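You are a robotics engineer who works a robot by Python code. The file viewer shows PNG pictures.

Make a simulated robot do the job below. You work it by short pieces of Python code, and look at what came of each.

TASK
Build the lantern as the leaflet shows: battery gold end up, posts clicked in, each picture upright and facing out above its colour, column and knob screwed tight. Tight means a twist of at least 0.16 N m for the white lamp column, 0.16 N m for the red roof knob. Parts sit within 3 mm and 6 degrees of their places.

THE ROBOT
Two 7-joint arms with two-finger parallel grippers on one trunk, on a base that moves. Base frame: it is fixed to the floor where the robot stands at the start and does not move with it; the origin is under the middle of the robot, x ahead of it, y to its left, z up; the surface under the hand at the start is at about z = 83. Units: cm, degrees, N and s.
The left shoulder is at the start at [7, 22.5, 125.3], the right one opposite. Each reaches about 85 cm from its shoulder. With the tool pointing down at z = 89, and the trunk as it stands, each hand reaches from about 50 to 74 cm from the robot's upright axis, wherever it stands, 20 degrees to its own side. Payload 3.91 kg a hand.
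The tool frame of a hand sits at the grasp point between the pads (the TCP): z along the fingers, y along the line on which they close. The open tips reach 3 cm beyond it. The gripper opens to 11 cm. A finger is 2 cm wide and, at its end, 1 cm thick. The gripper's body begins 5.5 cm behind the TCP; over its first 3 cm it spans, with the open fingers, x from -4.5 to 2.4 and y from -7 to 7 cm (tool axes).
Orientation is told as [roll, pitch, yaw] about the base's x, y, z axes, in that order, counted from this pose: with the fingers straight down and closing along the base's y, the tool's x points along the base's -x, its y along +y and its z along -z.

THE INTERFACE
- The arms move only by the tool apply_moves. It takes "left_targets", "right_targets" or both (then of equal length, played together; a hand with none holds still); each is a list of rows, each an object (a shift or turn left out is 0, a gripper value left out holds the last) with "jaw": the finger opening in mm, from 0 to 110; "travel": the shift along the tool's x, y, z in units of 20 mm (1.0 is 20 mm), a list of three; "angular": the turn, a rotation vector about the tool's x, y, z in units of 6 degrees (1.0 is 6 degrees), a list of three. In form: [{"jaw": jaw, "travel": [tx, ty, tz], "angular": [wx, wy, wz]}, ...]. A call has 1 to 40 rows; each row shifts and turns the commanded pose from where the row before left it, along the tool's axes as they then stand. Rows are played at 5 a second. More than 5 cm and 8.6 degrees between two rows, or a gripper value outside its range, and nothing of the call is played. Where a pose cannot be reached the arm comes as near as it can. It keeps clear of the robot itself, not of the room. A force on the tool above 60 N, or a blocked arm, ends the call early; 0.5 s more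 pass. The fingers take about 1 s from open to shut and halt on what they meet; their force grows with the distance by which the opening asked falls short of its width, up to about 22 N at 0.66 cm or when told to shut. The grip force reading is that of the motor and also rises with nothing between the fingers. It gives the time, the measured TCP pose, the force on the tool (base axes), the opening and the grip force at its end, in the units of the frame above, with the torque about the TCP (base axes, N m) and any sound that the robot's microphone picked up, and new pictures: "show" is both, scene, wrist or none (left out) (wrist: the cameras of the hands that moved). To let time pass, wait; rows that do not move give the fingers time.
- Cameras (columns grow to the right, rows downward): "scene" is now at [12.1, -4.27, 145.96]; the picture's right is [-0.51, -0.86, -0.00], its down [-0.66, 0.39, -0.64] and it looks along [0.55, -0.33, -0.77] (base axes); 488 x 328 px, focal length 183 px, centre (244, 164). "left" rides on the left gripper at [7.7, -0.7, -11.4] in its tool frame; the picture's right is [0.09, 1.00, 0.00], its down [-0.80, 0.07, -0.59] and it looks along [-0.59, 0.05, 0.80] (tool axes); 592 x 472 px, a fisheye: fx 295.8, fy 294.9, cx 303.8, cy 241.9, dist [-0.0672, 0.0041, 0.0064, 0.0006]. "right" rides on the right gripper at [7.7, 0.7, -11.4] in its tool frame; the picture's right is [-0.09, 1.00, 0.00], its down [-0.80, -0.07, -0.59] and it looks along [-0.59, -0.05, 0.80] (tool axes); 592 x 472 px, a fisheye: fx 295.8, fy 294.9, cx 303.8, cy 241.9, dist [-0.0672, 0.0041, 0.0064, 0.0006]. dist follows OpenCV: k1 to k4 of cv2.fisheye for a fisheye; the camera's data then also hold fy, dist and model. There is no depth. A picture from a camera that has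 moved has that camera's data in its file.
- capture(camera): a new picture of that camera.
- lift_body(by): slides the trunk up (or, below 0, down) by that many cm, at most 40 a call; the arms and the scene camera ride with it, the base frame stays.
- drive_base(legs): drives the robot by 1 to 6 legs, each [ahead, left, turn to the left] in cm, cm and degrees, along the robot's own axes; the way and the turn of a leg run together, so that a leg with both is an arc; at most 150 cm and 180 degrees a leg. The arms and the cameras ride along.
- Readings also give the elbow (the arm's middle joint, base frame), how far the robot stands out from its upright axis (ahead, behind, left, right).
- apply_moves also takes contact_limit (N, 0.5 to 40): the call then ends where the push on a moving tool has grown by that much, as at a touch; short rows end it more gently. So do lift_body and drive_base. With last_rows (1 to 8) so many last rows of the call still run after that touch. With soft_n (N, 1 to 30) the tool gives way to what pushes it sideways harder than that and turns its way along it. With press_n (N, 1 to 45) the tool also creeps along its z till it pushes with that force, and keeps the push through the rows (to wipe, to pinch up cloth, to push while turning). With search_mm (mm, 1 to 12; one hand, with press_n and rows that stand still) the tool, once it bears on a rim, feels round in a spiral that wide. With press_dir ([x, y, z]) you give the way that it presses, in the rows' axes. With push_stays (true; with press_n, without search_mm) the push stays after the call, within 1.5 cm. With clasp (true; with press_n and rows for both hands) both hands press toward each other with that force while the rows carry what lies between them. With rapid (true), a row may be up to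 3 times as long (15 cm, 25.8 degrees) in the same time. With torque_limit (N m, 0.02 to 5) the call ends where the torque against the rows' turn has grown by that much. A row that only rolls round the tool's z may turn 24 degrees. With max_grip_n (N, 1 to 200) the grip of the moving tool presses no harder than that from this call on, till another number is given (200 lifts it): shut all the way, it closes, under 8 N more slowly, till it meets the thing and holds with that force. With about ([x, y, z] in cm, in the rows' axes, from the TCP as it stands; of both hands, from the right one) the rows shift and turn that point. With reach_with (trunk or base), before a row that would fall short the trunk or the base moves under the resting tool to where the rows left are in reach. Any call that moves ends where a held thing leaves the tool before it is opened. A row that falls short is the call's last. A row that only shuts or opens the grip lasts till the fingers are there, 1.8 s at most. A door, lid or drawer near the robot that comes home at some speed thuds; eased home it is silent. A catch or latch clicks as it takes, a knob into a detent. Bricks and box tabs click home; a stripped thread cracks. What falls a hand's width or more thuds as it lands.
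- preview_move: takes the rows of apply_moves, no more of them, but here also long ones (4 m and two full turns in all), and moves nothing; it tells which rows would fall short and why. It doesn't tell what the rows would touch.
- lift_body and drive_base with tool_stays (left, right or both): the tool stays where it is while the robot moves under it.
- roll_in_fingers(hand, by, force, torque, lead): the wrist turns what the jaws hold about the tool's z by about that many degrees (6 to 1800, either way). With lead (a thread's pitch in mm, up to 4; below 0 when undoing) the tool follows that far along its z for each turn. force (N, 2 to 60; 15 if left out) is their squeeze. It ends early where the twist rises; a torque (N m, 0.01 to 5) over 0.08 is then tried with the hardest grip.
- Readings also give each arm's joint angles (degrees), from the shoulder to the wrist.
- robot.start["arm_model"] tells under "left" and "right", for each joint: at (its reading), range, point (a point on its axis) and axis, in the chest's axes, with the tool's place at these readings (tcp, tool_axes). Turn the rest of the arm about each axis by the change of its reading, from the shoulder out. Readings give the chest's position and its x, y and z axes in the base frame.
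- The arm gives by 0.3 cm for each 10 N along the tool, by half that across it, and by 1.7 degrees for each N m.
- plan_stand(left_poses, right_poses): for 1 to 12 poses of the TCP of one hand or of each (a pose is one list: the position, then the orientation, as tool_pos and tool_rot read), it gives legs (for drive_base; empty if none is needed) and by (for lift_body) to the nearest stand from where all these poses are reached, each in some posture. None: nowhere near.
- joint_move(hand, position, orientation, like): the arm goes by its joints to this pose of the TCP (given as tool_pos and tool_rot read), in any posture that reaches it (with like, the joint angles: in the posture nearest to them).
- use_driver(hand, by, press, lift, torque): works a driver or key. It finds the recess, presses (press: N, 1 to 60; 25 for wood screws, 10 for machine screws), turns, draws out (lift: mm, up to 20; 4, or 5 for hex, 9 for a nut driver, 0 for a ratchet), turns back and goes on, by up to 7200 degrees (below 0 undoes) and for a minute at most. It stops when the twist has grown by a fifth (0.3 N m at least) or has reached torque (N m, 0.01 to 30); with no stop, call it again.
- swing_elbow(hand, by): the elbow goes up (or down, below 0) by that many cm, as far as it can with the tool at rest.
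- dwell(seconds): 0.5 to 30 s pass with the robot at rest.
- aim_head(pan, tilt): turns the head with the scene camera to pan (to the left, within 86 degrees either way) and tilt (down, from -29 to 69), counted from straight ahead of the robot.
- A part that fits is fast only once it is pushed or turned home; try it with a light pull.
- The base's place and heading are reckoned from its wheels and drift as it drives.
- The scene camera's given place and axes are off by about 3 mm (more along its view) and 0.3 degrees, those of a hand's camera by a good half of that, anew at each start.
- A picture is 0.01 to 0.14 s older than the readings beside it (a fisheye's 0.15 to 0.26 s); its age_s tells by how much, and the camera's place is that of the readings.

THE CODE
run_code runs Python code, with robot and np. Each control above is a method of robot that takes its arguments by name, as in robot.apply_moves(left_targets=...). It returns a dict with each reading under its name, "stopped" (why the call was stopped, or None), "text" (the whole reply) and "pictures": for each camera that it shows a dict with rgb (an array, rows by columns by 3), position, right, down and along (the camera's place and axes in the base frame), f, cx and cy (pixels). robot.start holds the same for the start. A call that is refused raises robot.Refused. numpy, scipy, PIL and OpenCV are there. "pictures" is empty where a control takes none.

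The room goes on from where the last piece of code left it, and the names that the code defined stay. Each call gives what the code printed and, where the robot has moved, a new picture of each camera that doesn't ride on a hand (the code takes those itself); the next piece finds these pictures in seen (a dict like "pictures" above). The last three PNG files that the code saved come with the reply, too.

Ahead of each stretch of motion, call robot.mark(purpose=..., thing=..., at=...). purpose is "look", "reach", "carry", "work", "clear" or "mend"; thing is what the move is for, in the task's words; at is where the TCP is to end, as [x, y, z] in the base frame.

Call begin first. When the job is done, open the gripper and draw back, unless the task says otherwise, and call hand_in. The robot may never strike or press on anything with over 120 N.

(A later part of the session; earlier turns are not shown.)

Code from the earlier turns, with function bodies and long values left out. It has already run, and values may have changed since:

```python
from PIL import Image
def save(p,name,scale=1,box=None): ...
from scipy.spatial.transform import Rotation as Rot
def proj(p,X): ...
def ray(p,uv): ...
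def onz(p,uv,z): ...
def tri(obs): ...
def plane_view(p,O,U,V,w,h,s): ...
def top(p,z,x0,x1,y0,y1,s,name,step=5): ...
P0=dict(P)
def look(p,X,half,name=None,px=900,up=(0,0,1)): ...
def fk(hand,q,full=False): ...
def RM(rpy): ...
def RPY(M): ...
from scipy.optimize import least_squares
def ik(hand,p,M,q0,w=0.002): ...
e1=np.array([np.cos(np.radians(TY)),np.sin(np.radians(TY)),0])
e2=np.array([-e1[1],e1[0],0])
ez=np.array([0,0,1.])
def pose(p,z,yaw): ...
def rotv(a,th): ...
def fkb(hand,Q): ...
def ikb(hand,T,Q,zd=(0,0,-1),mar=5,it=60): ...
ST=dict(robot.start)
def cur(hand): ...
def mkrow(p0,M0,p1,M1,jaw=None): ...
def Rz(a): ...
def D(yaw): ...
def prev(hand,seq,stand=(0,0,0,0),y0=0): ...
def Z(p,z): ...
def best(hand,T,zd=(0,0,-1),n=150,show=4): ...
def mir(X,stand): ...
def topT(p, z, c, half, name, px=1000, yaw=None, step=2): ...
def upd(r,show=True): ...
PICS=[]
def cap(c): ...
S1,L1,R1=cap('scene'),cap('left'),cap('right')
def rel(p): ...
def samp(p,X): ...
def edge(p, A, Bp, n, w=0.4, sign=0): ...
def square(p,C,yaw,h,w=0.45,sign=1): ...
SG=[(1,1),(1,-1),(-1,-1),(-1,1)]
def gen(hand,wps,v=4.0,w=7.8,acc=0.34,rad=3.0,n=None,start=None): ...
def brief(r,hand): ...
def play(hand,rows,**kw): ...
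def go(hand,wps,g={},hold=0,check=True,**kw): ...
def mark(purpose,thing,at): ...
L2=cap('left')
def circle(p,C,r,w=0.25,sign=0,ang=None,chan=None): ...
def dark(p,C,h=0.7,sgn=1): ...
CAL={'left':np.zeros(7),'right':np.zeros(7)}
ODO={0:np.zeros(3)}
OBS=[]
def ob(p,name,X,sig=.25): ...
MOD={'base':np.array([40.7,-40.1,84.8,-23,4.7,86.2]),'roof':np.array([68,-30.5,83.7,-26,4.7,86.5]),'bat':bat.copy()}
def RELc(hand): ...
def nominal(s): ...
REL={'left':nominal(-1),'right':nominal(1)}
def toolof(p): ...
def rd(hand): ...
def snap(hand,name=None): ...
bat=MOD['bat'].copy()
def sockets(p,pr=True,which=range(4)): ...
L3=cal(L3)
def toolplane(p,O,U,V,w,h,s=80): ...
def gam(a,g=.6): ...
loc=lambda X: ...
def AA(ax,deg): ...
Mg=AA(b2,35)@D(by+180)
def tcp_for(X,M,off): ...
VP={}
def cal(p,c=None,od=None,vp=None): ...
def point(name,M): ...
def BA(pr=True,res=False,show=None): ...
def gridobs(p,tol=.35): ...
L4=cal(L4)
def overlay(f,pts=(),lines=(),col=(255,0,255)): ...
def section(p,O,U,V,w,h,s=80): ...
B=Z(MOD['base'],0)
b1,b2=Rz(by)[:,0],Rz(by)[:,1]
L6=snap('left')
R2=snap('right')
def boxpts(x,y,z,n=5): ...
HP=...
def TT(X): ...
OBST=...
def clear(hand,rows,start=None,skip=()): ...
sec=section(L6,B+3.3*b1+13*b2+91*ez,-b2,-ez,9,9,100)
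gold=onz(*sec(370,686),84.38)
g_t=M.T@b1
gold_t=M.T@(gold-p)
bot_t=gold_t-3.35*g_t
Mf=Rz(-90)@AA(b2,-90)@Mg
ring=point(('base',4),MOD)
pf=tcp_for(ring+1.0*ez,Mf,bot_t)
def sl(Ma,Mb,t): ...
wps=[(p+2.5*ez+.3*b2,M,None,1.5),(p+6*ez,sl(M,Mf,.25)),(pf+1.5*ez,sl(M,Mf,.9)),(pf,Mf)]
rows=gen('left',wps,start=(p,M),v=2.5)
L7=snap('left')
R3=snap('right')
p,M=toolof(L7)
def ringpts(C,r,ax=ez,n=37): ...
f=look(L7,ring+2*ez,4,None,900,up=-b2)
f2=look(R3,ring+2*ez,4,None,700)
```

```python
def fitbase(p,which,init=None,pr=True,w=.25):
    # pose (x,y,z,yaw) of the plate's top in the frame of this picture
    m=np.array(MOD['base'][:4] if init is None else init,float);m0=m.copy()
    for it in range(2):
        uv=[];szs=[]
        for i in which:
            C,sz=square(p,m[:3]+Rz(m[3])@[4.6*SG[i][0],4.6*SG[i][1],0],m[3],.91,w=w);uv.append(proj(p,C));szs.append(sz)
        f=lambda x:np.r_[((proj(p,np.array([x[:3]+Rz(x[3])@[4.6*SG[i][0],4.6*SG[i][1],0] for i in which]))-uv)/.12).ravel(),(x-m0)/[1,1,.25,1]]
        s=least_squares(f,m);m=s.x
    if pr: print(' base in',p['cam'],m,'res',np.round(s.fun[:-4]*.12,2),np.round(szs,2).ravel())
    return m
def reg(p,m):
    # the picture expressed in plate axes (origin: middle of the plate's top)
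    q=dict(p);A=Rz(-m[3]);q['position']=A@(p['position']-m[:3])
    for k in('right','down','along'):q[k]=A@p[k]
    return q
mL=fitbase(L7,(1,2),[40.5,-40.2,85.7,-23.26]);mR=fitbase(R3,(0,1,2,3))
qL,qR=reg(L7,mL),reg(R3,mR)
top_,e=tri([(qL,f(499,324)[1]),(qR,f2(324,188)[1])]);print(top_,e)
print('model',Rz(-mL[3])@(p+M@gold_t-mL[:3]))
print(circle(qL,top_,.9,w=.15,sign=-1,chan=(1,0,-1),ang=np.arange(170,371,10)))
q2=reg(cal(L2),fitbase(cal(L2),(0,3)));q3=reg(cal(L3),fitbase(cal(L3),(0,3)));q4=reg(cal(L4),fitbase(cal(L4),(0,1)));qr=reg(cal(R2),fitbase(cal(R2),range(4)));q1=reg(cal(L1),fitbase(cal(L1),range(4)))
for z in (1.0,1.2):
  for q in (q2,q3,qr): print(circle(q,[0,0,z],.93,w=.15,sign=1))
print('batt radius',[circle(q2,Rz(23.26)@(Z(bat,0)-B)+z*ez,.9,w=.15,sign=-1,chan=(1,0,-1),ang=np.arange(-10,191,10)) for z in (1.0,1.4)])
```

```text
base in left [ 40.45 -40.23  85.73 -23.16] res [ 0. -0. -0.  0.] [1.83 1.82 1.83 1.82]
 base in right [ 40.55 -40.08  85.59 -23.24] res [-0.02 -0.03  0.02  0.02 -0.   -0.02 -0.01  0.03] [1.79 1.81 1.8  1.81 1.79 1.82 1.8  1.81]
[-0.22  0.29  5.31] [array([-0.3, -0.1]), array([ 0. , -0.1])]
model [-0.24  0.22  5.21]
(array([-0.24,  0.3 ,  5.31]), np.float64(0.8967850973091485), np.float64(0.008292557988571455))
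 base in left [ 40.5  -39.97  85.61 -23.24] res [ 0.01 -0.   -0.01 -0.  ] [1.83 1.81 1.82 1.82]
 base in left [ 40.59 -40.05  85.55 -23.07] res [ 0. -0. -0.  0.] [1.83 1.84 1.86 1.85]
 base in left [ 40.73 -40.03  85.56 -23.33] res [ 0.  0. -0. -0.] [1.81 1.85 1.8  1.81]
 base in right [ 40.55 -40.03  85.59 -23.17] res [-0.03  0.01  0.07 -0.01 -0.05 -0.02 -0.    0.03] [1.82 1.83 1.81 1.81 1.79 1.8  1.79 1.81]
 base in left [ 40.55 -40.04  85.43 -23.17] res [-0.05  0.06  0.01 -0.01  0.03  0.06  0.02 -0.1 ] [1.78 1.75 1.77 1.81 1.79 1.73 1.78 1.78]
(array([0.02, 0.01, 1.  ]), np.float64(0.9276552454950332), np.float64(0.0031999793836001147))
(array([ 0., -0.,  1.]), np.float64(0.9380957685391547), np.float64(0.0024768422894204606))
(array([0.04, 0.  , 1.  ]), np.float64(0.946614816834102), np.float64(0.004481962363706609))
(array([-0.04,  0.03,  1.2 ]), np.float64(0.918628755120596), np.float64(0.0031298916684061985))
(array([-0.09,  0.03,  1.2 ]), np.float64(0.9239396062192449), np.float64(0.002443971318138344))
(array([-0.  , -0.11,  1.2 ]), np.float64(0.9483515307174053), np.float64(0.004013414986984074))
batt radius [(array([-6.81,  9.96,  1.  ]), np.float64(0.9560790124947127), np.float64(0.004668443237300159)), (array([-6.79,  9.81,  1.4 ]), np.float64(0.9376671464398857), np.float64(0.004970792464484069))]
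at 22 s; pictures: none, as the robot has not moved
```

```python
d=Rz(mL[3])@[.23,-.30,0]
r=go('left',[(p+d-.4*ez,Mf),(p+d-2.05*ez,Mf)],g=dict(v=.3,start=(p,M),rad=.1,acc=.5),contact_limit=3)
L8=snap('left');R4=snap('right');p,M=toolof(L8)
mL=fitbase(L8,(1,2),mL);qL=reg(L8,mL)
Xc=np.c_[L7['right'],L7['down'],L7['along']].T@(Rz(-23.16)@[-.23,.3,5.31]+[40.45,-40.23,85.73]-L7['position'])
def camA(p): return np.c_[p['right'],p['down'],p['along']]
print('top in plate axes',qL['position']+camA(qL)@Xc)
f=look(L8,ring+1*ez,4,None,700,up=-b2);f2=look(R4,ring+1*ez,4,None,700)
Image.fromarray(gam(np.hstack([f.im,f2.im]),.75)).save('l.png')
```

```text
t 23.9 left pos [41.66, -38.0, 89.42] rot [0.0, 55.1, 66.9] F [-0.3, -0.1, 0.1]  M [0.02, 0.03, -0.02] gap 1.69 10.9 q [85.4, 29.8, -126.4, 105.7, -1.1, 5.2, -110.9]
   >> left joints allow a turn about the tool's z of: [70.0, -330.0]
 cam-tool left [ 41.52 -38.11  89.49] [ 0.09 54.94 66.99] reading [ 41.66 -38.    89.42] [ 0.  55.1 66.9]
 cam-tool right [ 25.74 -69.74 109.55] [  0.14   0.06 -23.99] reading [ 25.72 -69.66 109.65] [  0.1   0.1 -24. ]
 base in left [ 40.57 -40.32  85.7  -23.19] res [-0.  0.  0. -0.] [1.84 1.83 1.83 1.83]
top in plate axes [-0.05 -0.05  3.44]
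at 24 s; pictures: scene, l.png
```

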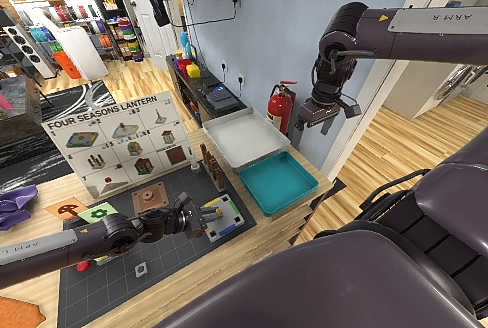

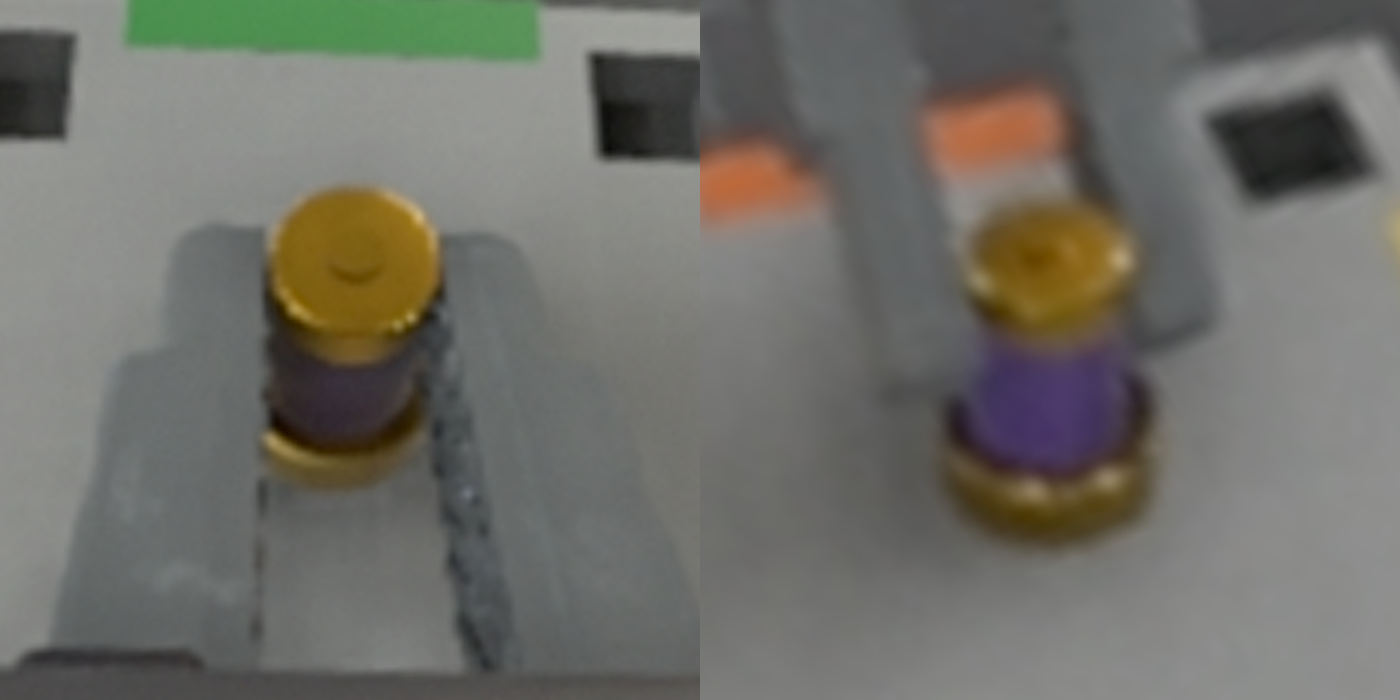

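```python
rows=gen('left',[(p-.22*ez,Mf)],v=.25,start=(p,M),acc=.5)+[{'jaw':28},{},{}]
r=play('left',rows)
L9=snap('left');R5=snap('right');p,M=toolof(L9)
mL=fitbase(L9,(1,2),mL);qL=reg(L9,mL);qR=reg(R5,fitbase(R5,range(4)))
f=look(qL,[0,0,1.5],4,None,700,up=[0,-1,0]);f2=look(qR,[0,0,1.5],4,None,700)
Image.fromarray(gam(np.hstack([f.im,f2.im]),.75)).save('l.png')
```

```text
t 25.3 left pos [41.48, -38.04, 89.04] rot [-0.4, 55.3, 66.2] F [-0.5, 0.0, 0.6] [0.05, 0.24, 0.01] M [0.01, 0.01, 0.01] gap 2.83 0.0 q [84.8, 29.8, -126.5, 105.2, -0.6, 5.6, -111.6]
   >> left joints allow a turn about the tool's z of: [70.0, -330.0]
 cam-tool left [ 41.35 -37.93  89.14] [-0.35 55.32 66.36] reading [ 41.48 -38.04  89.04] [-0.4 55.3 66.2]
 cam-tool right [ 25.79 -69.58 109.77] [  0.12  -0.04 -23.94] reading [ 25.8  -69.58 109.58] [  0.1   0.1 -24. ]
 base in left [ 40.37 -40.11  85.8  -23.14] res [ 0. -0. -0.  0.] [1.84 1.83 1.83 1.84]
 base in right [ 40.6  -39.95  85.86 -23.22] res [ 0.09 -0.19 -0.08  0.01 -0.05 -0.01  0.05  0.19] [1.69 1.79 1.8  1.8  1.8  1.81 1.77 1.81]
at 25 s; pictures: scene, l.png
```

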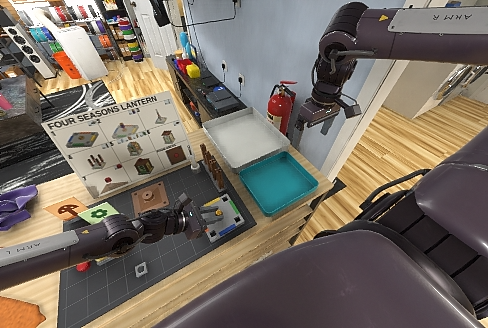

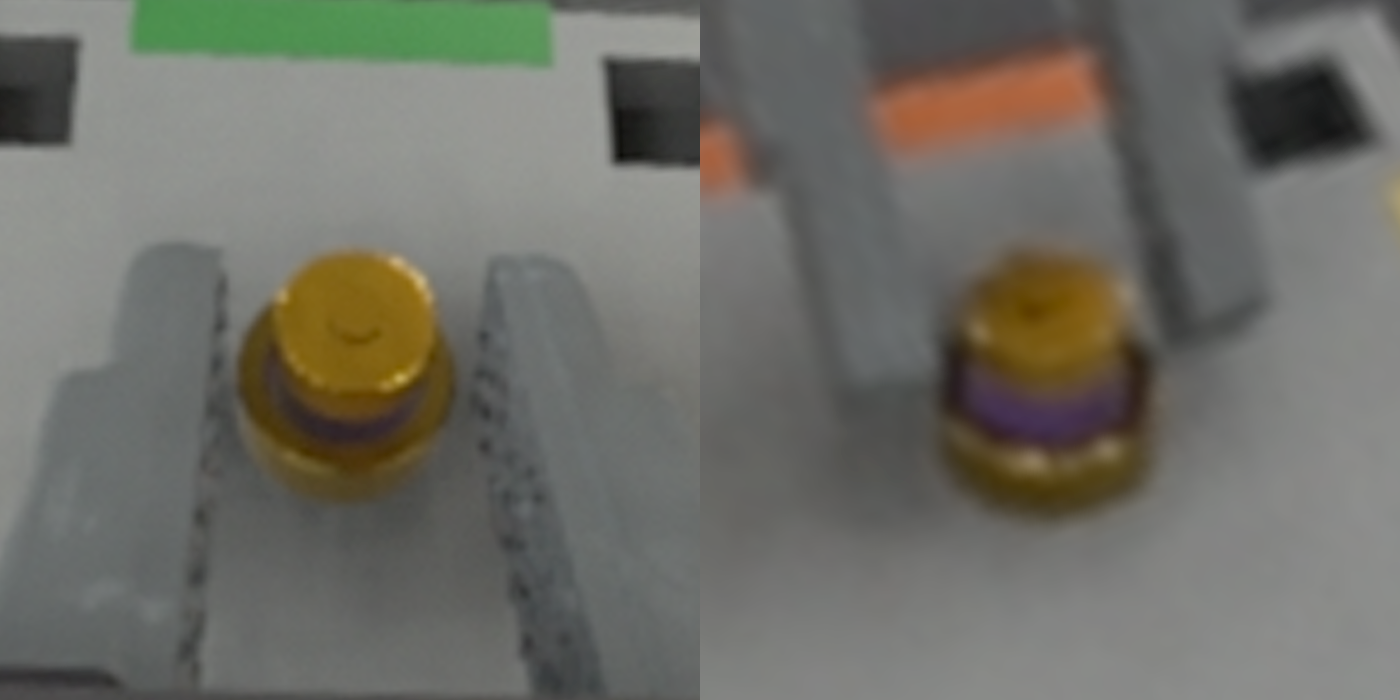

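```python
print(tri([f(355,320),f2(345,305)]))
fa=look(q3,[0,0,0],2.5,None,500);fb=look(q2,[0,0,0],2.5,None,500);ims=[]
for ff in (fa,fb):
    ff.im=gam(ff.im,.45);ims.append(np.array(overlay(ff,pts=np.vstack([ringpts(np.array([0,0,z]),.93,n=19) for z in (1,-1.2)]))))
Image.fromarray(np.hstack(ims)).save('s.png')
COL=np.array([63.0,-50.5,0])
FC=[look(cal(p_),Z(COL,91),9,None,600) for p_ in (L1,P0['left'],R5,L9)]
Image.fromarray(gam(np.vstack([np.hstack([x.im for x in FC[:2]]),np.hstack([x.im for x in FC[2:]])]),.8)).save('l.png')
FP=look(cal(L7),[50.5,-50.6,91],8,None,1000);Image.fromarray(gam(FP.im,.6)).save('r.png')
```

```text
(array([-0.04,  0.  ,  2.24]), [array([0.4, 0.1]), array([-0. ,  0.1])])
at 25 s; pictures: s.png, l.png, r.png
```

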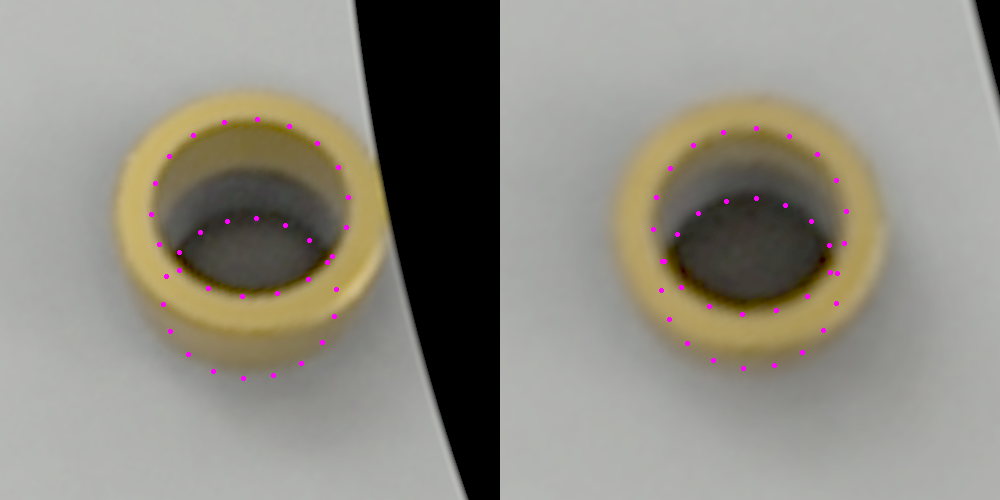

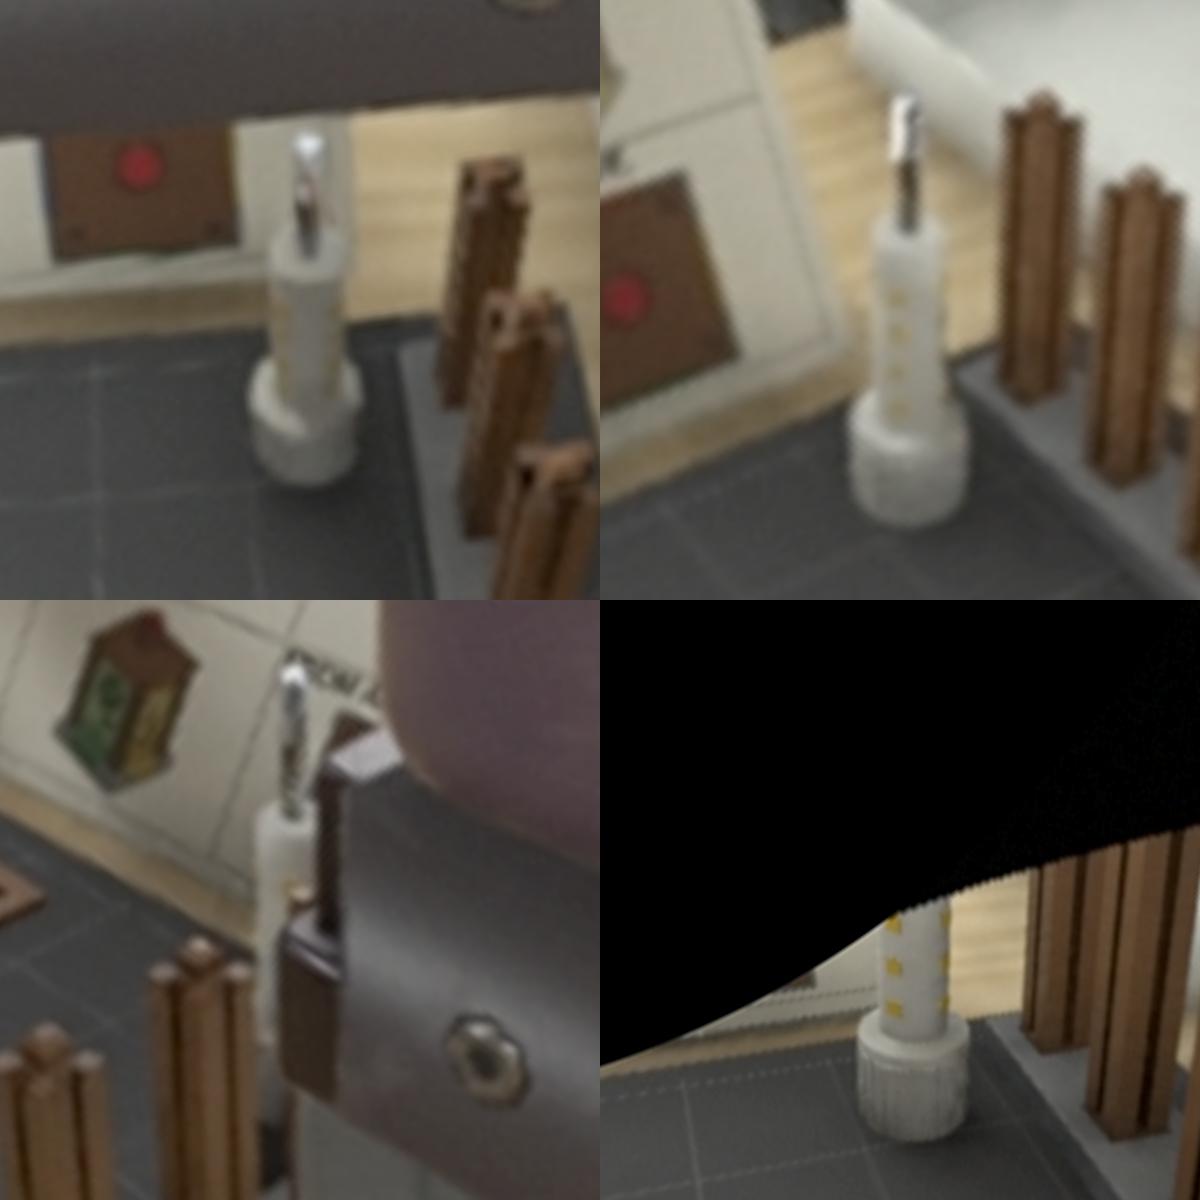

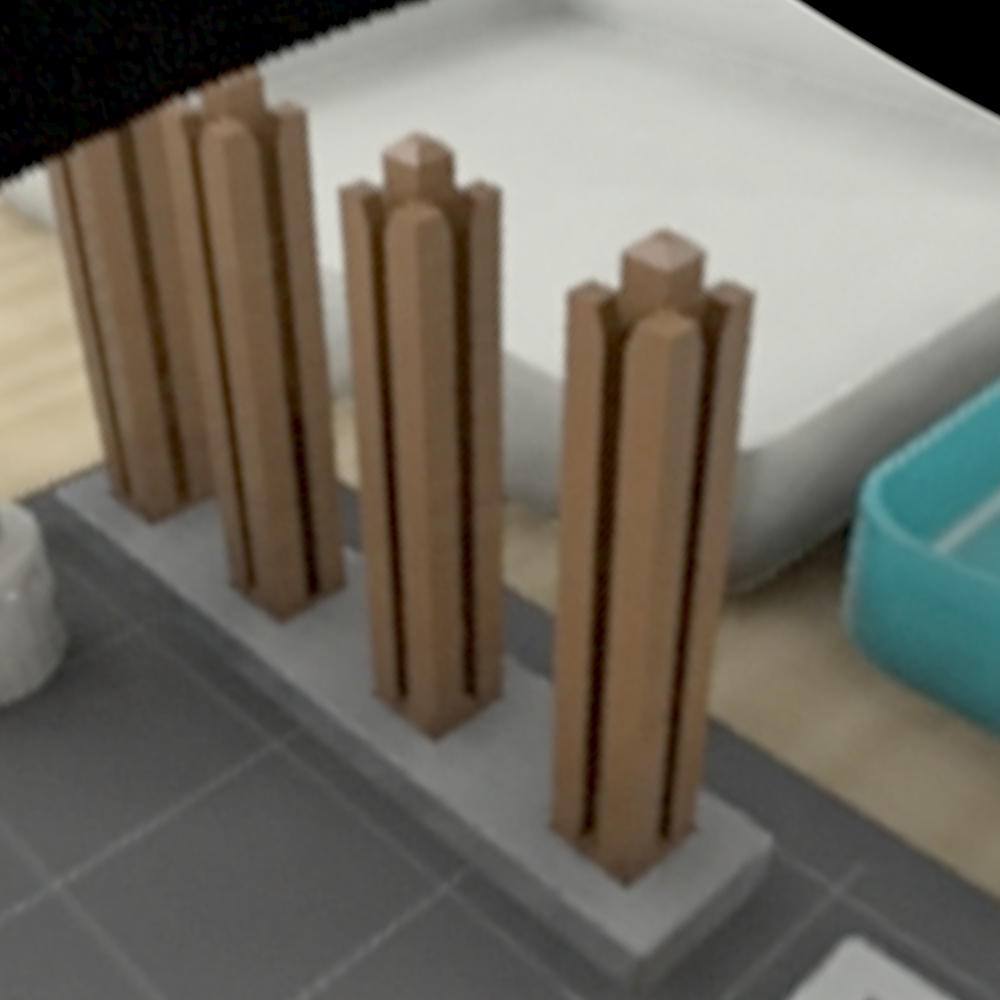

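```python
print('rod top',tri([FC[0](310,142),FC[1](306,100),FC[2](293,72)]))
print('shaft top',tri([FC[0](308,250),FC[1](308,228),FC[2](291,216)]))
print('cup top',tri([FC[0](305,398),FC[1](309,422),FC[3](314,432)]))
print('cup bot',tri([FC[0](304,443),FC[1](309,488),FC[3](312,516)]))
fa=look(cal(R1),[80,-33,94],20,None,1200);fb=look(P0['scene'],[77,-36,95],20,None,1100)
X,e=tri([fa(650,52),(P0['scene'],(140+221/5,50+108/5))]);print('leaflet top',TT(X),e)
B=np.array([40.55,-40.07,0]);by=-23.2;b1,b2=Rz(by)[:,0],Rz(by)[:,1];ZB=85.68
MOD['base'][:4]=[B[0],B[1],ZB,by]
LAST={}
def cur(hand):
    p,M=rd(hand)
    for q in PICS[::-1]:
        if q['cam']==hand:
            if np.abs(q['tp']-p).max()<1e-9:
                a,A=toolof(q);return (p+a)/2,sl(M,A,.5)
            break
    return p,M
p,M=cur('left')
Mh=AA(b1,-65)@D(by+90);print(Mh[:,2]@b2,RPY(Mh))
ph=tcp_for(B+3.7*b2+(ZB+.7)*ez,Mh,[-.95,.1,2.95])
wps=[(p+3.6*b2+.3*ez,sl(M,Mh,.6)),(ph,Mh)]
rows=gen('left',wps,v=1.5,rad=1);print(clear('left',rows))
mark('clear','battery',ph)
r=go('left',wps,g=dict(v=1.5,rad=1))
L10=snap('left','l.png');mL=fitbase(L10,range(4))
```

```text
rod top (array([ 62.66, -50.4 ,  98.49]), [array([1.2, 0.1]), array([-0.9,  0.5]), array([-0.4, -0.9])])
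shaft top (array([ 62.57, -50.37,  94.02]), [array([0.8, 0.2]), array([-0.5,  0.1]), array([-0.2, -0.4])])
cup top (array([ 62.36, -50.31,  86.66]), [array([-0. ,  0.3]), array([-0.6, -0.4]), array([-0.1,  2.1])])
cup bot (array([ 62.51, -50.43,  83.51]), [array([-0.3,  0.2]), array([ 0. , -0.6]), array([-0.8,  0.9])])
leaflet top [101.09  18.11 109.07] [array([-0. , -0.1]), array([-0. , -0.1])]
-0.90630778703665 [-0.  65.  66.8]
{'table': 3.1, 'yellow': 0.9, 'roof': 6.4}
t 26.8 left pos [43.13, -34.53, 88.44] rot [0.1, 65.4, 66.7] F [-0.1, -1.1, -0.5]  M [-0.03, -0.01, 0.0] gap 2.83 0.1 q [77.0, 39.1, -124.9, 103.5, 6.5, 16.1, -120.6]
   >> left joints allow a turn about the tool's z of: [60.0, -340.0]
 cam-tool left [ 43.09 -34.56  88.63] [ 0.21 65.2  66.92] reading [ 43.13 -34.53  88.44] [ 0.1 65.4 66.7]
 base in left [ 40.53 -40.1   86.13 -23.12] res [ 0.24  0.11 -0.39 -0.03  0.54 -0.04 -0.35 -0.1 ] [1.69 1.83 1.83 1.83 1.83 1.83 1.59 1.83]
at 27 s; pictures: scene, l.png
```

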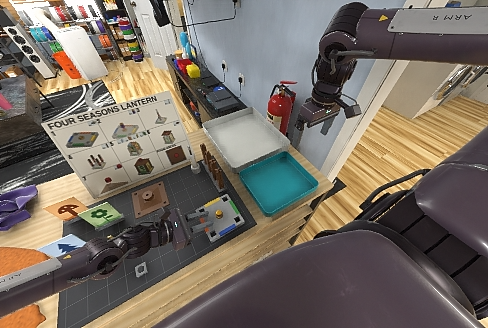

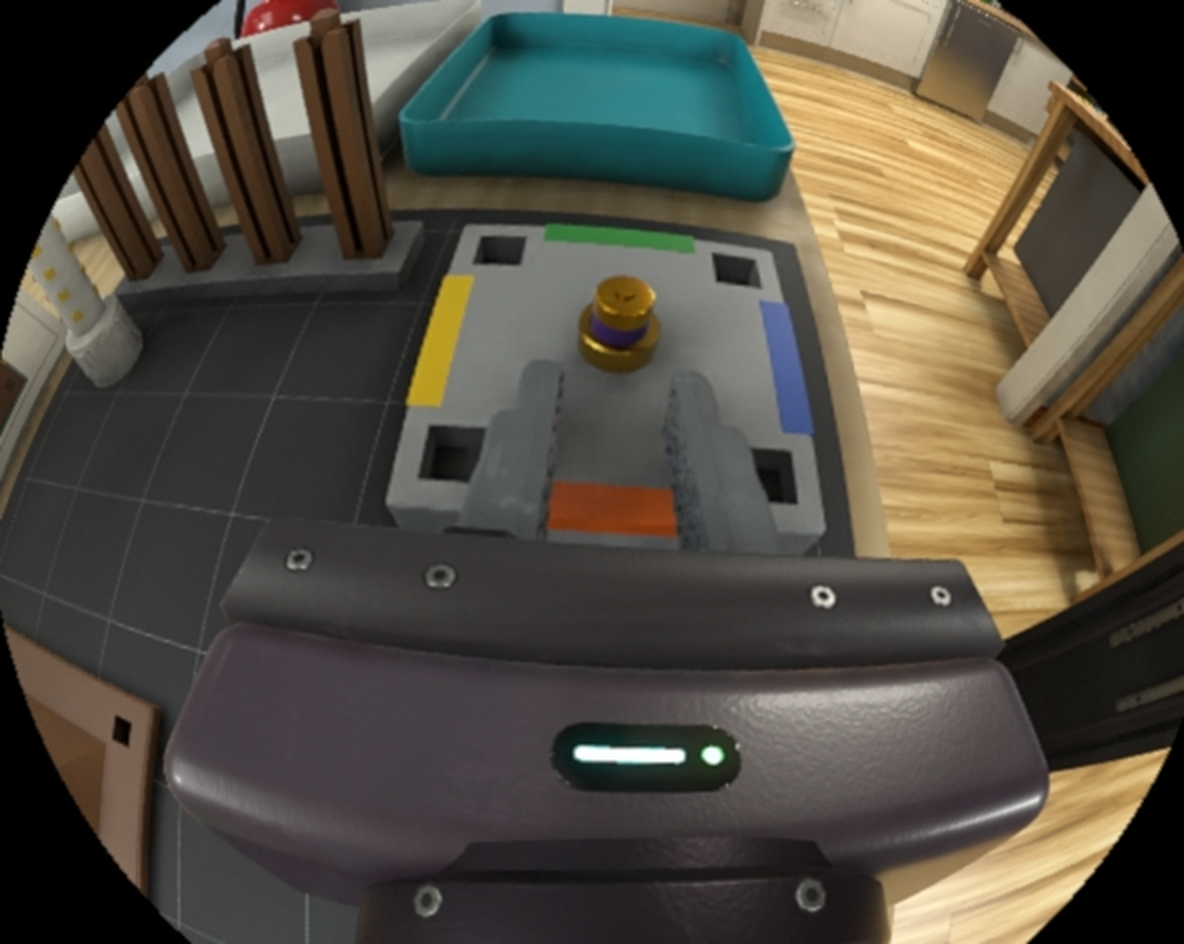

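```python
COL=np.array([62.57,-50.38,0])
def chest(): return np.array(ST['chest position']),np.array(ST['chest axes']).T
def ikw(hand,p,M,q0):
    c,A=chest();return ik(hand,A.T@(p-c),A.T@M,np.array(q0,float))
def jpath(hand,qa,qb):
    c,A=chest()
    for t in np.linspace(0,1,9):
        p,M,pts,_=fk(hand,qa+(qb-qa)*t,True);print('%.2f'%t,TT(c+A@p),RPY(A@M),'elbow',TT(c+A@pts[3]))
qb,e=ikw('right',Z(COL-2*e1,108),D(66),[115,0,-135,45,-60,55,70]);print(qb,e)
jpath('right',np.array(ST['right_joint angles']),qb)
S2=cap('scene');look(S2,[60,-15,90],18,'s.png',900)
```

```text
[ 120.64    1.64 -141.27   59.66  -60.17   50.76   57.59] 0.00035019490060503045
0.00 [ 51.46 -52.95 109.81] [  0.02  -0.14 -23.92] elbow [ 22.95 -58.37 139.83]
0.12 [ 51.65 -52.98 104.95] [ 18.38  -2.65 -27.31] elbow [ 20.79 -61.4  132.44]
0.25 [ 53.92 -48.13  99.78] [ 35.18  -5.13 -24.42] elbow [ 22.63 -62.21 124.95]
0.38 [ 57.23 -39.71  96.35] [ 47.48  -9.33 -16.05] elbow [ 27.92 -60.79 119.48]
0.50 [ 60.02 -30.15  95.1 ] [ 52.64 -15.23  -3.16] elbow [ 35.11 -57.35 117.5 ]
0.62 [ 61.9  -22.24  95.15] [ 48.74 -20.59  13.85] elbow [ 42.19 -52.26 119.46]
0.75 [ 64.26 -18.03  96.02] [ 36.02 -21.55  33.89] elbow [ 47.26 -45.98 124.74]
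0.88 [ 68.92 -17.98  99.24] [ 18.33 -14.77  52.94] elbow [ 49.05 -38.99 131.91]
1.00 [ 75.66 -20.58 108.  ] [ 0.  0. 66.] elbow [ 47.17 -31.76 139.17]
at 27 s; pictures: s.png
```

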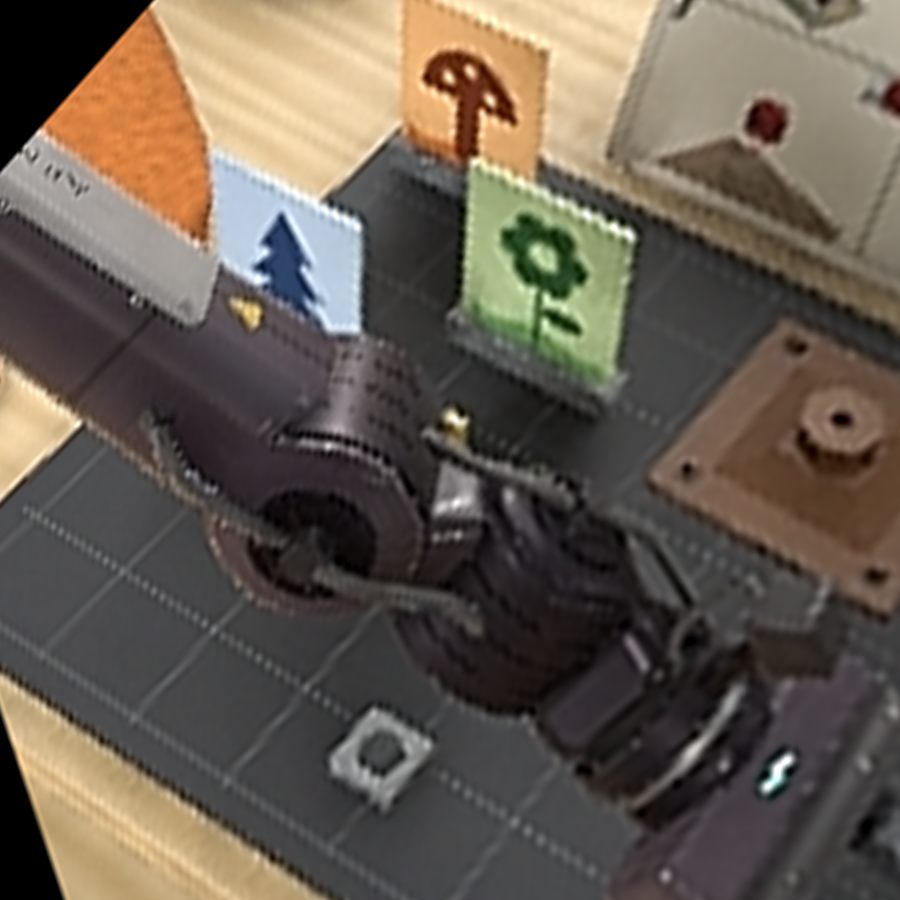

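```python
f=look(S2,[60,-15,90],18,None,900);print(f.to([58.1,-15.5,94.3]))
qa=np.array(ST['right_joint angles']);c,A=chest()
for (a,b,z) in [(58,-44,110),(62,-40,110),(62,-40,106),(66,-36,110),(58,-44,105)]:
  for q3 in (-135,-144):
    qb,e=ikw('right',a*e1+b*e2+z*ez,D(10),[135,35,q3,100,-55,25,100])
    P_=np.array([TT(c+A@fk('right',qa+(qb-qa)*t)[0]) for t in np.linspace(0,1,21)])
    print((a,b,z),np.round(qb),round(e,2),'lowest',P_[P_[:,2].argmin()])
```

```text
[[453.46 421.53]]
(58, -44, 110) [ 149.   54. -147.  108.  -77.   28.   97.] 0.0 lowest [ 53.22 -41.87 102.06]
(58, -44, 110) [ 149.   54. -147.  108.  -77.   28.   97.] 0.0 lowest [ 53.22 -41.87 102.06]
(62, -40, 110) [ 143.   43. -144.  101.  -70.   32.  102.] 0.0 lowest [ 55.13 -38.76 101.36]
(62, -40, 110) [ 144.   42. -147.  102.  -68.   34.  103.] 0.0 lowest [ 55.25 -37.74 101.28]
(62, -40, 106) [ 138.   44. -145.  103.  -66.   28.  104.] 0.0 lowest [ 55.54 -36.8   99.64]
(62, -40, 106) [ 140.   43. -147.  103.  -64.   29.  105.] 0.0 lowest [ 55.6  -35.98  99.58]
(66, -36, 110) [ 136.   34. -140.   93.  -68.   36.  105.] 0.0 lowest [ 56.76 -36.94 100.51]
(66, -36, 110) [ 138.   33. -143.   93.  -65.   37.  106.] 0.0 lowest [ 56.85 -35.85 100.47]
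(58, -44, 105) [ 143.   56. -147.  109.  -72.   22.   98.] 0.0 lowest [ 54.02 -39.28  99.8 ]
(58, -44, 105) [ 143.   56. -147.  109.  -72.   22.   98.] 0.0 lowest [ 54.02 -39.28  99.8 ]
at 27 s; pictures: none, as the robot has not moved
```

```python
wp=62*e1-41*e2+107*ez
qb,e=ikw('right',wp,D(10),[135,42,-140,100,-65,25,100]);print(qb)
mark('reach','white lamp column',Z(COL,94.4))
try:
    r=upd(robot.joint_move(hand='right',position=[float(v) for v in wp],orientation=[0,0,10.],like=[float(v) for v in qb]),False);brief(r,'right');brief(r,'left')
    wps=[(Z(COL,104.5)-3*e1-3*e2,D(60),44),(Z(COL,103),D(66),44)]
    rows=gen('right',wps);print(clear('right',rows),robot.preview_move(right_targets=rows)['text'])
except robot.Refused as ex: print('refused',ex)
```

```text
[ 138.19   46.34 -142.66  101.3   -70.15   27.75  100.98]
t 32.7 right pos [40.06, -62.69, 107.0] rot [0.1, 0.2, 10.2] F [-0.4, -0.3, -0.3]  M [0.0, 0.0, -0.02] gap 11.0 0.1 q [138.3, 47.3, -141.5, 102.4, -71.4, 27.0, 101.1]
t 32.7 left pos [43.16, -34.57, 88.4] rot [0.1, 65.3, 66.8] F [-0.5, 0.4, 0.3]  M [0.03, 0.01, 0.01] gap 2.83 0.0 q [77.0, 38.9, -124.9, 103.4, 6.6, 16.0, -120.6]
{} every row is in reach
at 33 s; pictures: scene
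```

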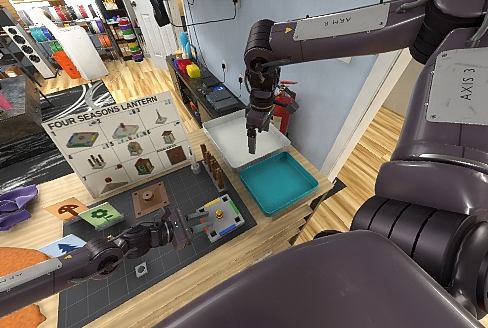

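```python
R6=snap('right')
r=go('right',wps,hold=2)
R7=snap('right','r.png');L11=snap('left')
FC2=[look(R6,Z(COL,91),9,None,700),look(R7,Z(COL,92),6,None,700)]
Image.fromarray(gam(np.hstack([np.array(overlay(x,pts=[Z(COL,z) for z in (83.6,86.66,94.02,98.5)])) for x in FC2]),.8)).save('l.png')
```

```text
cam-tool right [ 39.96 -62.7  107.13] [-0.03  0.17 10.2 ] reading [ 40.06 -62.69 107.  ] [ 0.1  0.2 10.2]
t 36.0 right pos [62.61, -50.49, 103.0] rot [-0.2, 0.0, 65.5] F [-1.0, 0.4, 0.1] [-0.25, -0.06, 0.21] M [0.0, 0.0, 0.01] gap 4.39 0.1 q [110.1, 1.5, -133.9, 49.8, -68.0, 42.3, 49.5]
   >> right joints allow a turn about the tool's z of: [130.0, -230.0]
 cam-tool right [ 62.64 -50.54 103.05] [-0.2   0.   65.55] reading [ 62.61 -50.49 103.  ] [-0.2  0.  65.5]
 cam-tool left [ 43.32 -34.56  88.55] [ 0.2  65.25 66.93] reading [ 43.19 -34.57  88.42] [ 0.1 65.4 66.8]
at 36 s; pictures: scene, r.png, l.png
```

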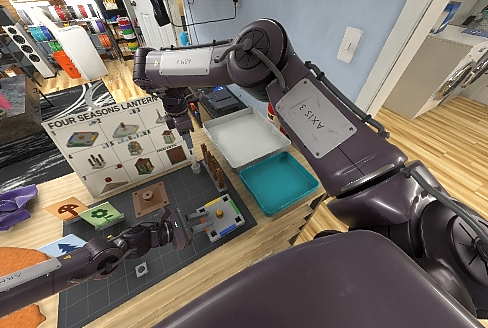

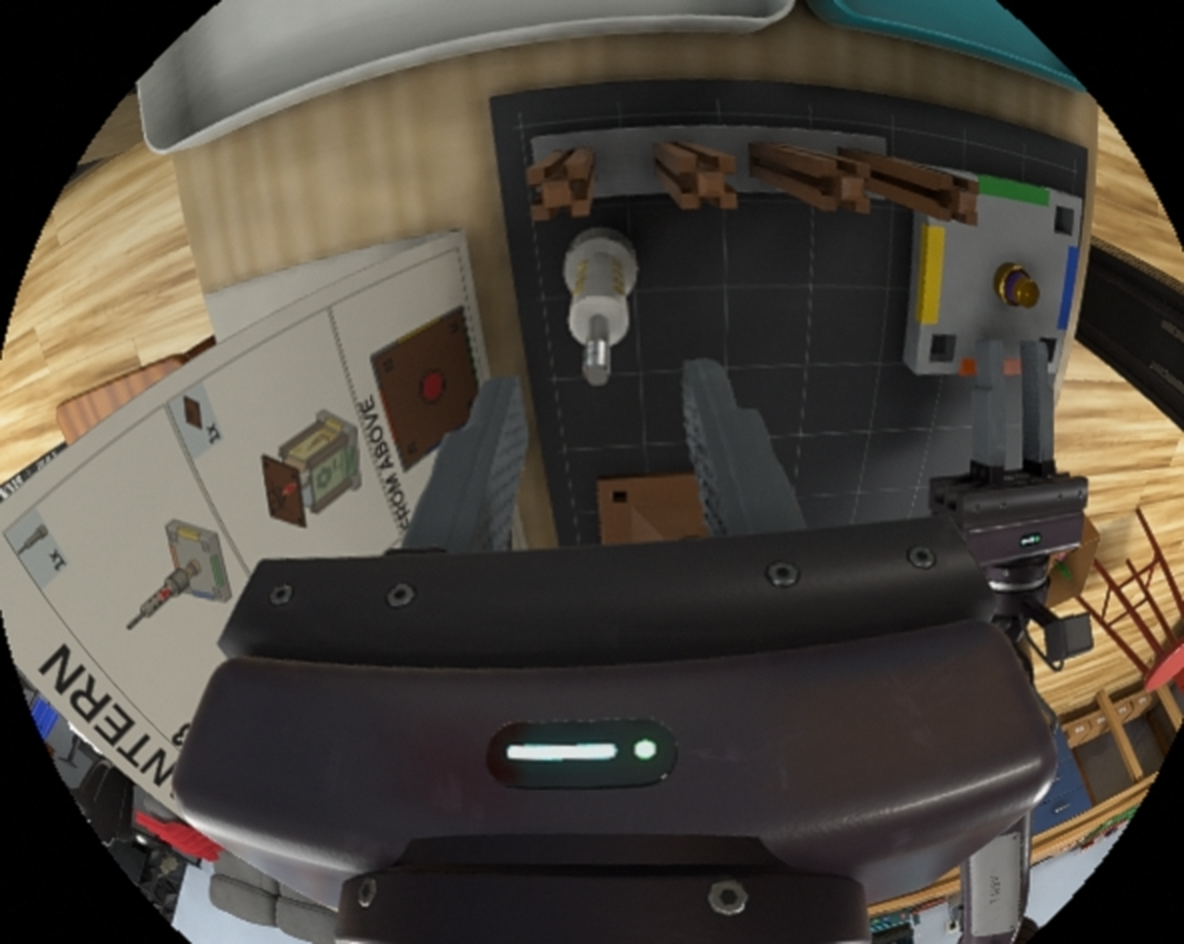

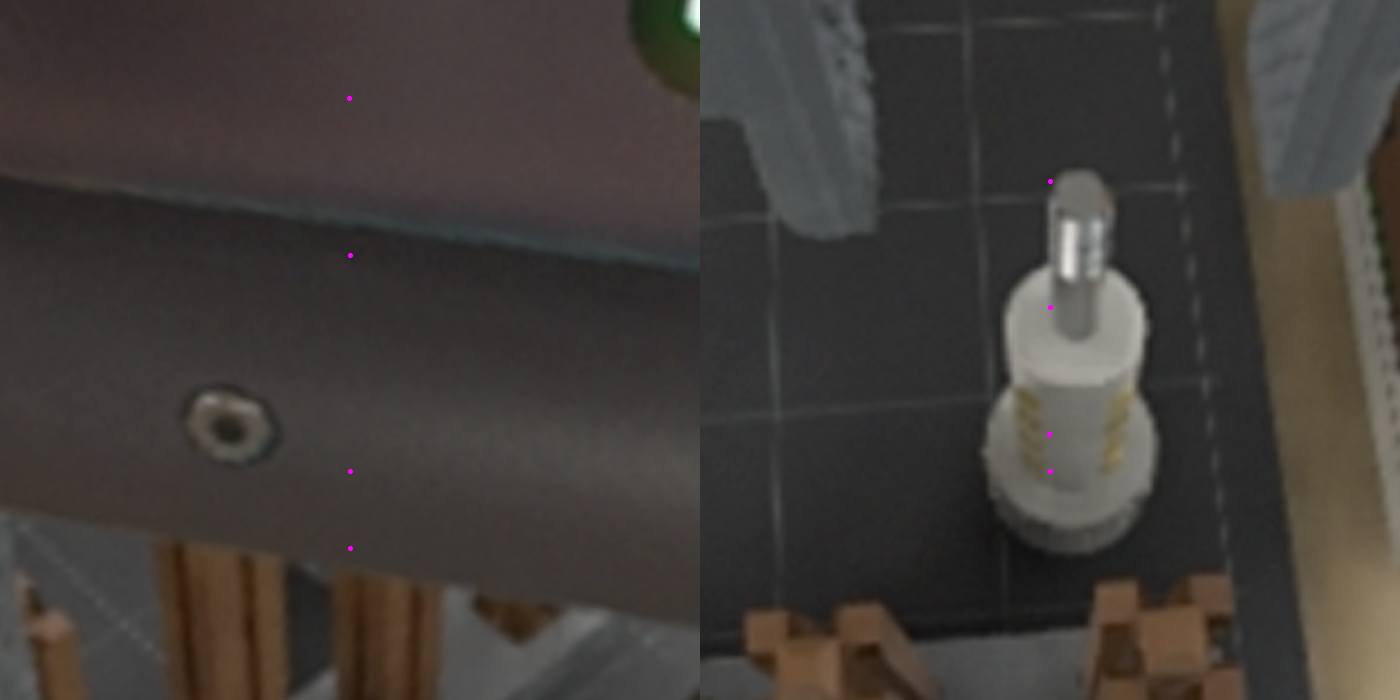

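```python
_point=point
def point(name,M):
    if isinstance(name,tuple) and name[0]=='fing':
        m=M['fing'];return np.array([m[0]+name[1]*m[1],name[2]*m[2],m[3]])
    return _point(name,M)
MOD['fing']=np.array([0,.95,5.55,2.95])
for h,src,cs in(('left',L1,{(-1,-1):(-1.05,3.3),(1,-1):(.9,3.3),(-1,1):(-.57,2.48),(1,1):(1.22,2.48)}),('right',R1,{(-1,-1):(-.65,2.55),(1,-1):(1.2,2.55),(-1,1):(-1.13,3.33),(1,1):(.87,3.33)})):
    q=dict(src);t,A=REL[h];q.update(position=t,right=A[:,0],down=A[:,1],along=A[:,2],id='F'+h)
    for (sx,sy),(x,z) in cs.items(): ob(q,('fing',sx,sy),[x,5.5*sy,z],.5)
PRI=[('fing',0,0,.03),('fing',3,3.0,.06),('fing',2,5.52,.06),('base',4,4.6,.004),('roof',4,4.6,.004),('grid',4,5,.01),('grid',5,5,.01)]
def BA(pr=True,res=False,show=None):
    keys=list(MOD);ek=list(ODO);vk=list(dict.fromkeys(o[0]['id'] for o in OBS))
    grp={k:[o for o in OBS if o[0]['id']==k] for k in vk};names=list(dict.fromkeys(o[1] for o in OBS))
    UV={k:np.array([o[2] for o in g]) for k,g in grp.items()};SGM={k:np.array([o[3] for o in g])[:,None] for k,g in grp.items()}
    def un(x):
        c={'left':x[:7],'right':x[7:14]};k=14;od={};M={};vp={}
        for e in ek: od[e]=x[k:k+3];k+=3
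        for n in keys: M[n]=x[k:k+len(MOD[n])];k+=len(MOD[n])
        for v in vk: vp[v]=x[k:k+6];k+=6
        return c,od,M,vp
    x0=np.concatenate([CAL['left'],CAL['right']]+[ODO[e] for e in ek]+[MOD[n] for n in keys]+[VP.get(v,np.zeros(6)) for v in vk])
    sg=np.array([.15,.15,.2,.2,.2,.2,.3]);sv=np.array([.1]*3+[.15]*3)
    def f(x):
        c,od,M,vp=un(x);PT={n:point(n,M) for n in names}
        out=[((proj(cal(g[0][0],c,od,vp),np.array([PT[o[1]] for o in g]))-UV[k])/SGM[k]).ravel() for k,g in grp.items()]
        return np.concatenate(out+[c['left']/sg,c['right']/sg]+[od[e]/.5 for e in ek]+[vp[v]/sv*(30 if str(v)[0]=='F' else 1) for v in vk]+[[(M[n][i]-v)/s for n,i,v,s in PRI],(x-x0)[14:]/20])
    s=least_squares(f,x0,loss='soft_l1',f_scale=2,max_nfev=15);c,od,M,vp=un(s.x);CAL.update(c);ODO.update(od);MOD.update(M);VP.update(vp)
    sd=un(np.sqrt(np.diag(np.linalg.inv(s.jac.T@s.jac))))
    if pr:
        print('rms',np.sqrt(np.mean(s.fun[:2*len(OBS)]**2)),len(OBS))
        for k in c: print(k,c[k],sd[0][k])
        for k in (show or M): print(k,M[k],sd[2][k])
        for k in vk: print('view',k,grp[k][0][0]['cam'],vp[k])
    if res:
        for (p,n,uv,sg_),r_ in zip([o for g in grp.values() for o in g],s.fun[:2*len(OBS)].reshape(-1,2)):
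            if np.abs(r_).max()>res: print(p['cam'],p['id'],n,r_*sg_)
def addview(p,which):
    p=cal(p)
    if which:
        m=fitbase(p,which)
        for i in which: ob(p,('base',i),square(p,m[:3]+Rz(m[3])@[4.6*SG[i][0],4.6*SG[i][1],0],m[3],.91,w=.25)[0])
    return gridobs(p)
print(addview(L7,(1,2)),addview(L10,(1,2)),addview(R2,range(4)),addview(R6,range(4)),addview(R7,(0,2)))
ob(R7,('roof',1),dark(R7,point(('roof',1),MOD),.7),.3)
BA(res=2.5)
R7=cal(R7);R6=cal(R6);save(R6,'r.png',2)
c1=circle(R7,Z(COL+.4*e1-.2*e2,94.1),1.0,w=.2,sign=-1,ang=np.r_[-34:35:8,100:170:8]);c2=circle(R7,Z(COL+.4*e1-.2*e2,86.7),1.7,w=.25,sign=-1,ang=np.arange(140,352,10));print(c1,c2,cur('right')[0])
```

```text
base in left [ 40.45 -40.23  85.73 -23.16] res [ 0.  0. -0.  0.] [1.83 1.82 1.83 1.82]
 base in left [ 40.48 -40.24  86.01 -23.21] res [ 0.01  0.   -0.01  0.  ] [1.83 1.83 1.83 1.83]
 base in right [ 40.54 -40.04  85.6  -23.17] res [-0.02  0.02  0.06  0.   -0.05 -0.04  0.01  0.02] [1.82 1.83 1.8  1.81 1.79 1.8  1.79 1.81]
 base in right [ 40.51 -40.05  85.75 -23.16] res [ 0.03  0.06  0.02  0.01  0.04 -0.04 -0.11 -0.02] [1.8  1.79 1.79 1.82 1.79 1.82 1.8  1.78]
 base in right [ 40.72 -40.28  85.67 -23.07] res [-0. -0.  0.  0.] [1.83 1.83 1.83 1.78]
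4 0 0 1 8
rms 0.42149170143197806 154
left [-0.16 -0.01 -0.01 -0.24 -0.02 -0.02 -0.07] [0.03 0.05 0.07 0.1  0.09 0.08 0.14]
right [ 0.09  0.04 -0.08 -0.    0.21  0.03 -0.04] [0.04 0.05 0.09 0.11 0.12 0.08 0.19]
base [ 40.65 -40.07  85.77 -23.15   4.6   86.75] [0.04 0.04 0.07 0.1  0.   0.08]
roof [ 67.3  -30.35  84.37 -26.15   4.6   86.98] [0.06 0.06 0.09 0.17 0.   0.09]
bat [ 38.31 -28.25  86.9 ] [0.07 0.12 0.31]
grid [ 39.01 -26.47  83.77 -24.46   5.     5.  ] [0.05 0.05 0.07 0.1  0.01 0.01]
fing [0.   0.96 5.57 2.98] [0.03 0.01 0.03 0.05]
view L0 left [-0.    0.01 -0.02  0.03  0.01 -0.05]
view R0 right [ 0.   -0.02 -0.01 -0.02 -0.02  0.03]
view 4 left [-0.01  0.1   0.04  0.02 -0.07  0.02]
view 5 right [ 0.03  0.1   0.07  0.11 -0.02  0.06]
view 6 left [ 0.05 -0.12 -0.01 -0.08  0.02  0.04]
view 7 left [ 0.01 -0.04  0.02 -0.    0.04 -0.11]
view 10 left [-0.06 -0.03  0.06  0.05  0.07  0.08]
view Fleft left [ 0. -0.  0.  0.  0. -0.]
view Fright right [-0. -0.  0.  0. -0.  0.]
view 14 left [ 0.04  0.    0.   -0.02 -0.07 -0.02]
view 20 left [ 0.02  0.01 -0.18  0.09 -0.05  0.02]
view 13 right [-0.01  0.01  0.02  0.04 -0.01  0.02]
view 22 right [ 0.   -0.03 -0.03 -0.08  0.01  0.01]
view 23 right [-0.07  0.02 -0.    0.06  0.07 -0.01]
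(array([ 62.8 , -50.71,  94.1 ]), np.float64(1.1040688168075616), np.float64(0.003885410539617962)) (array([ 62.91, -50.59,  86.7 ]), np.float64(1.7684826386663037), np.float64(0.01821950866397185)) [ 62.63 -50.51 103.03]
at 36 s; pictures: r.png
```

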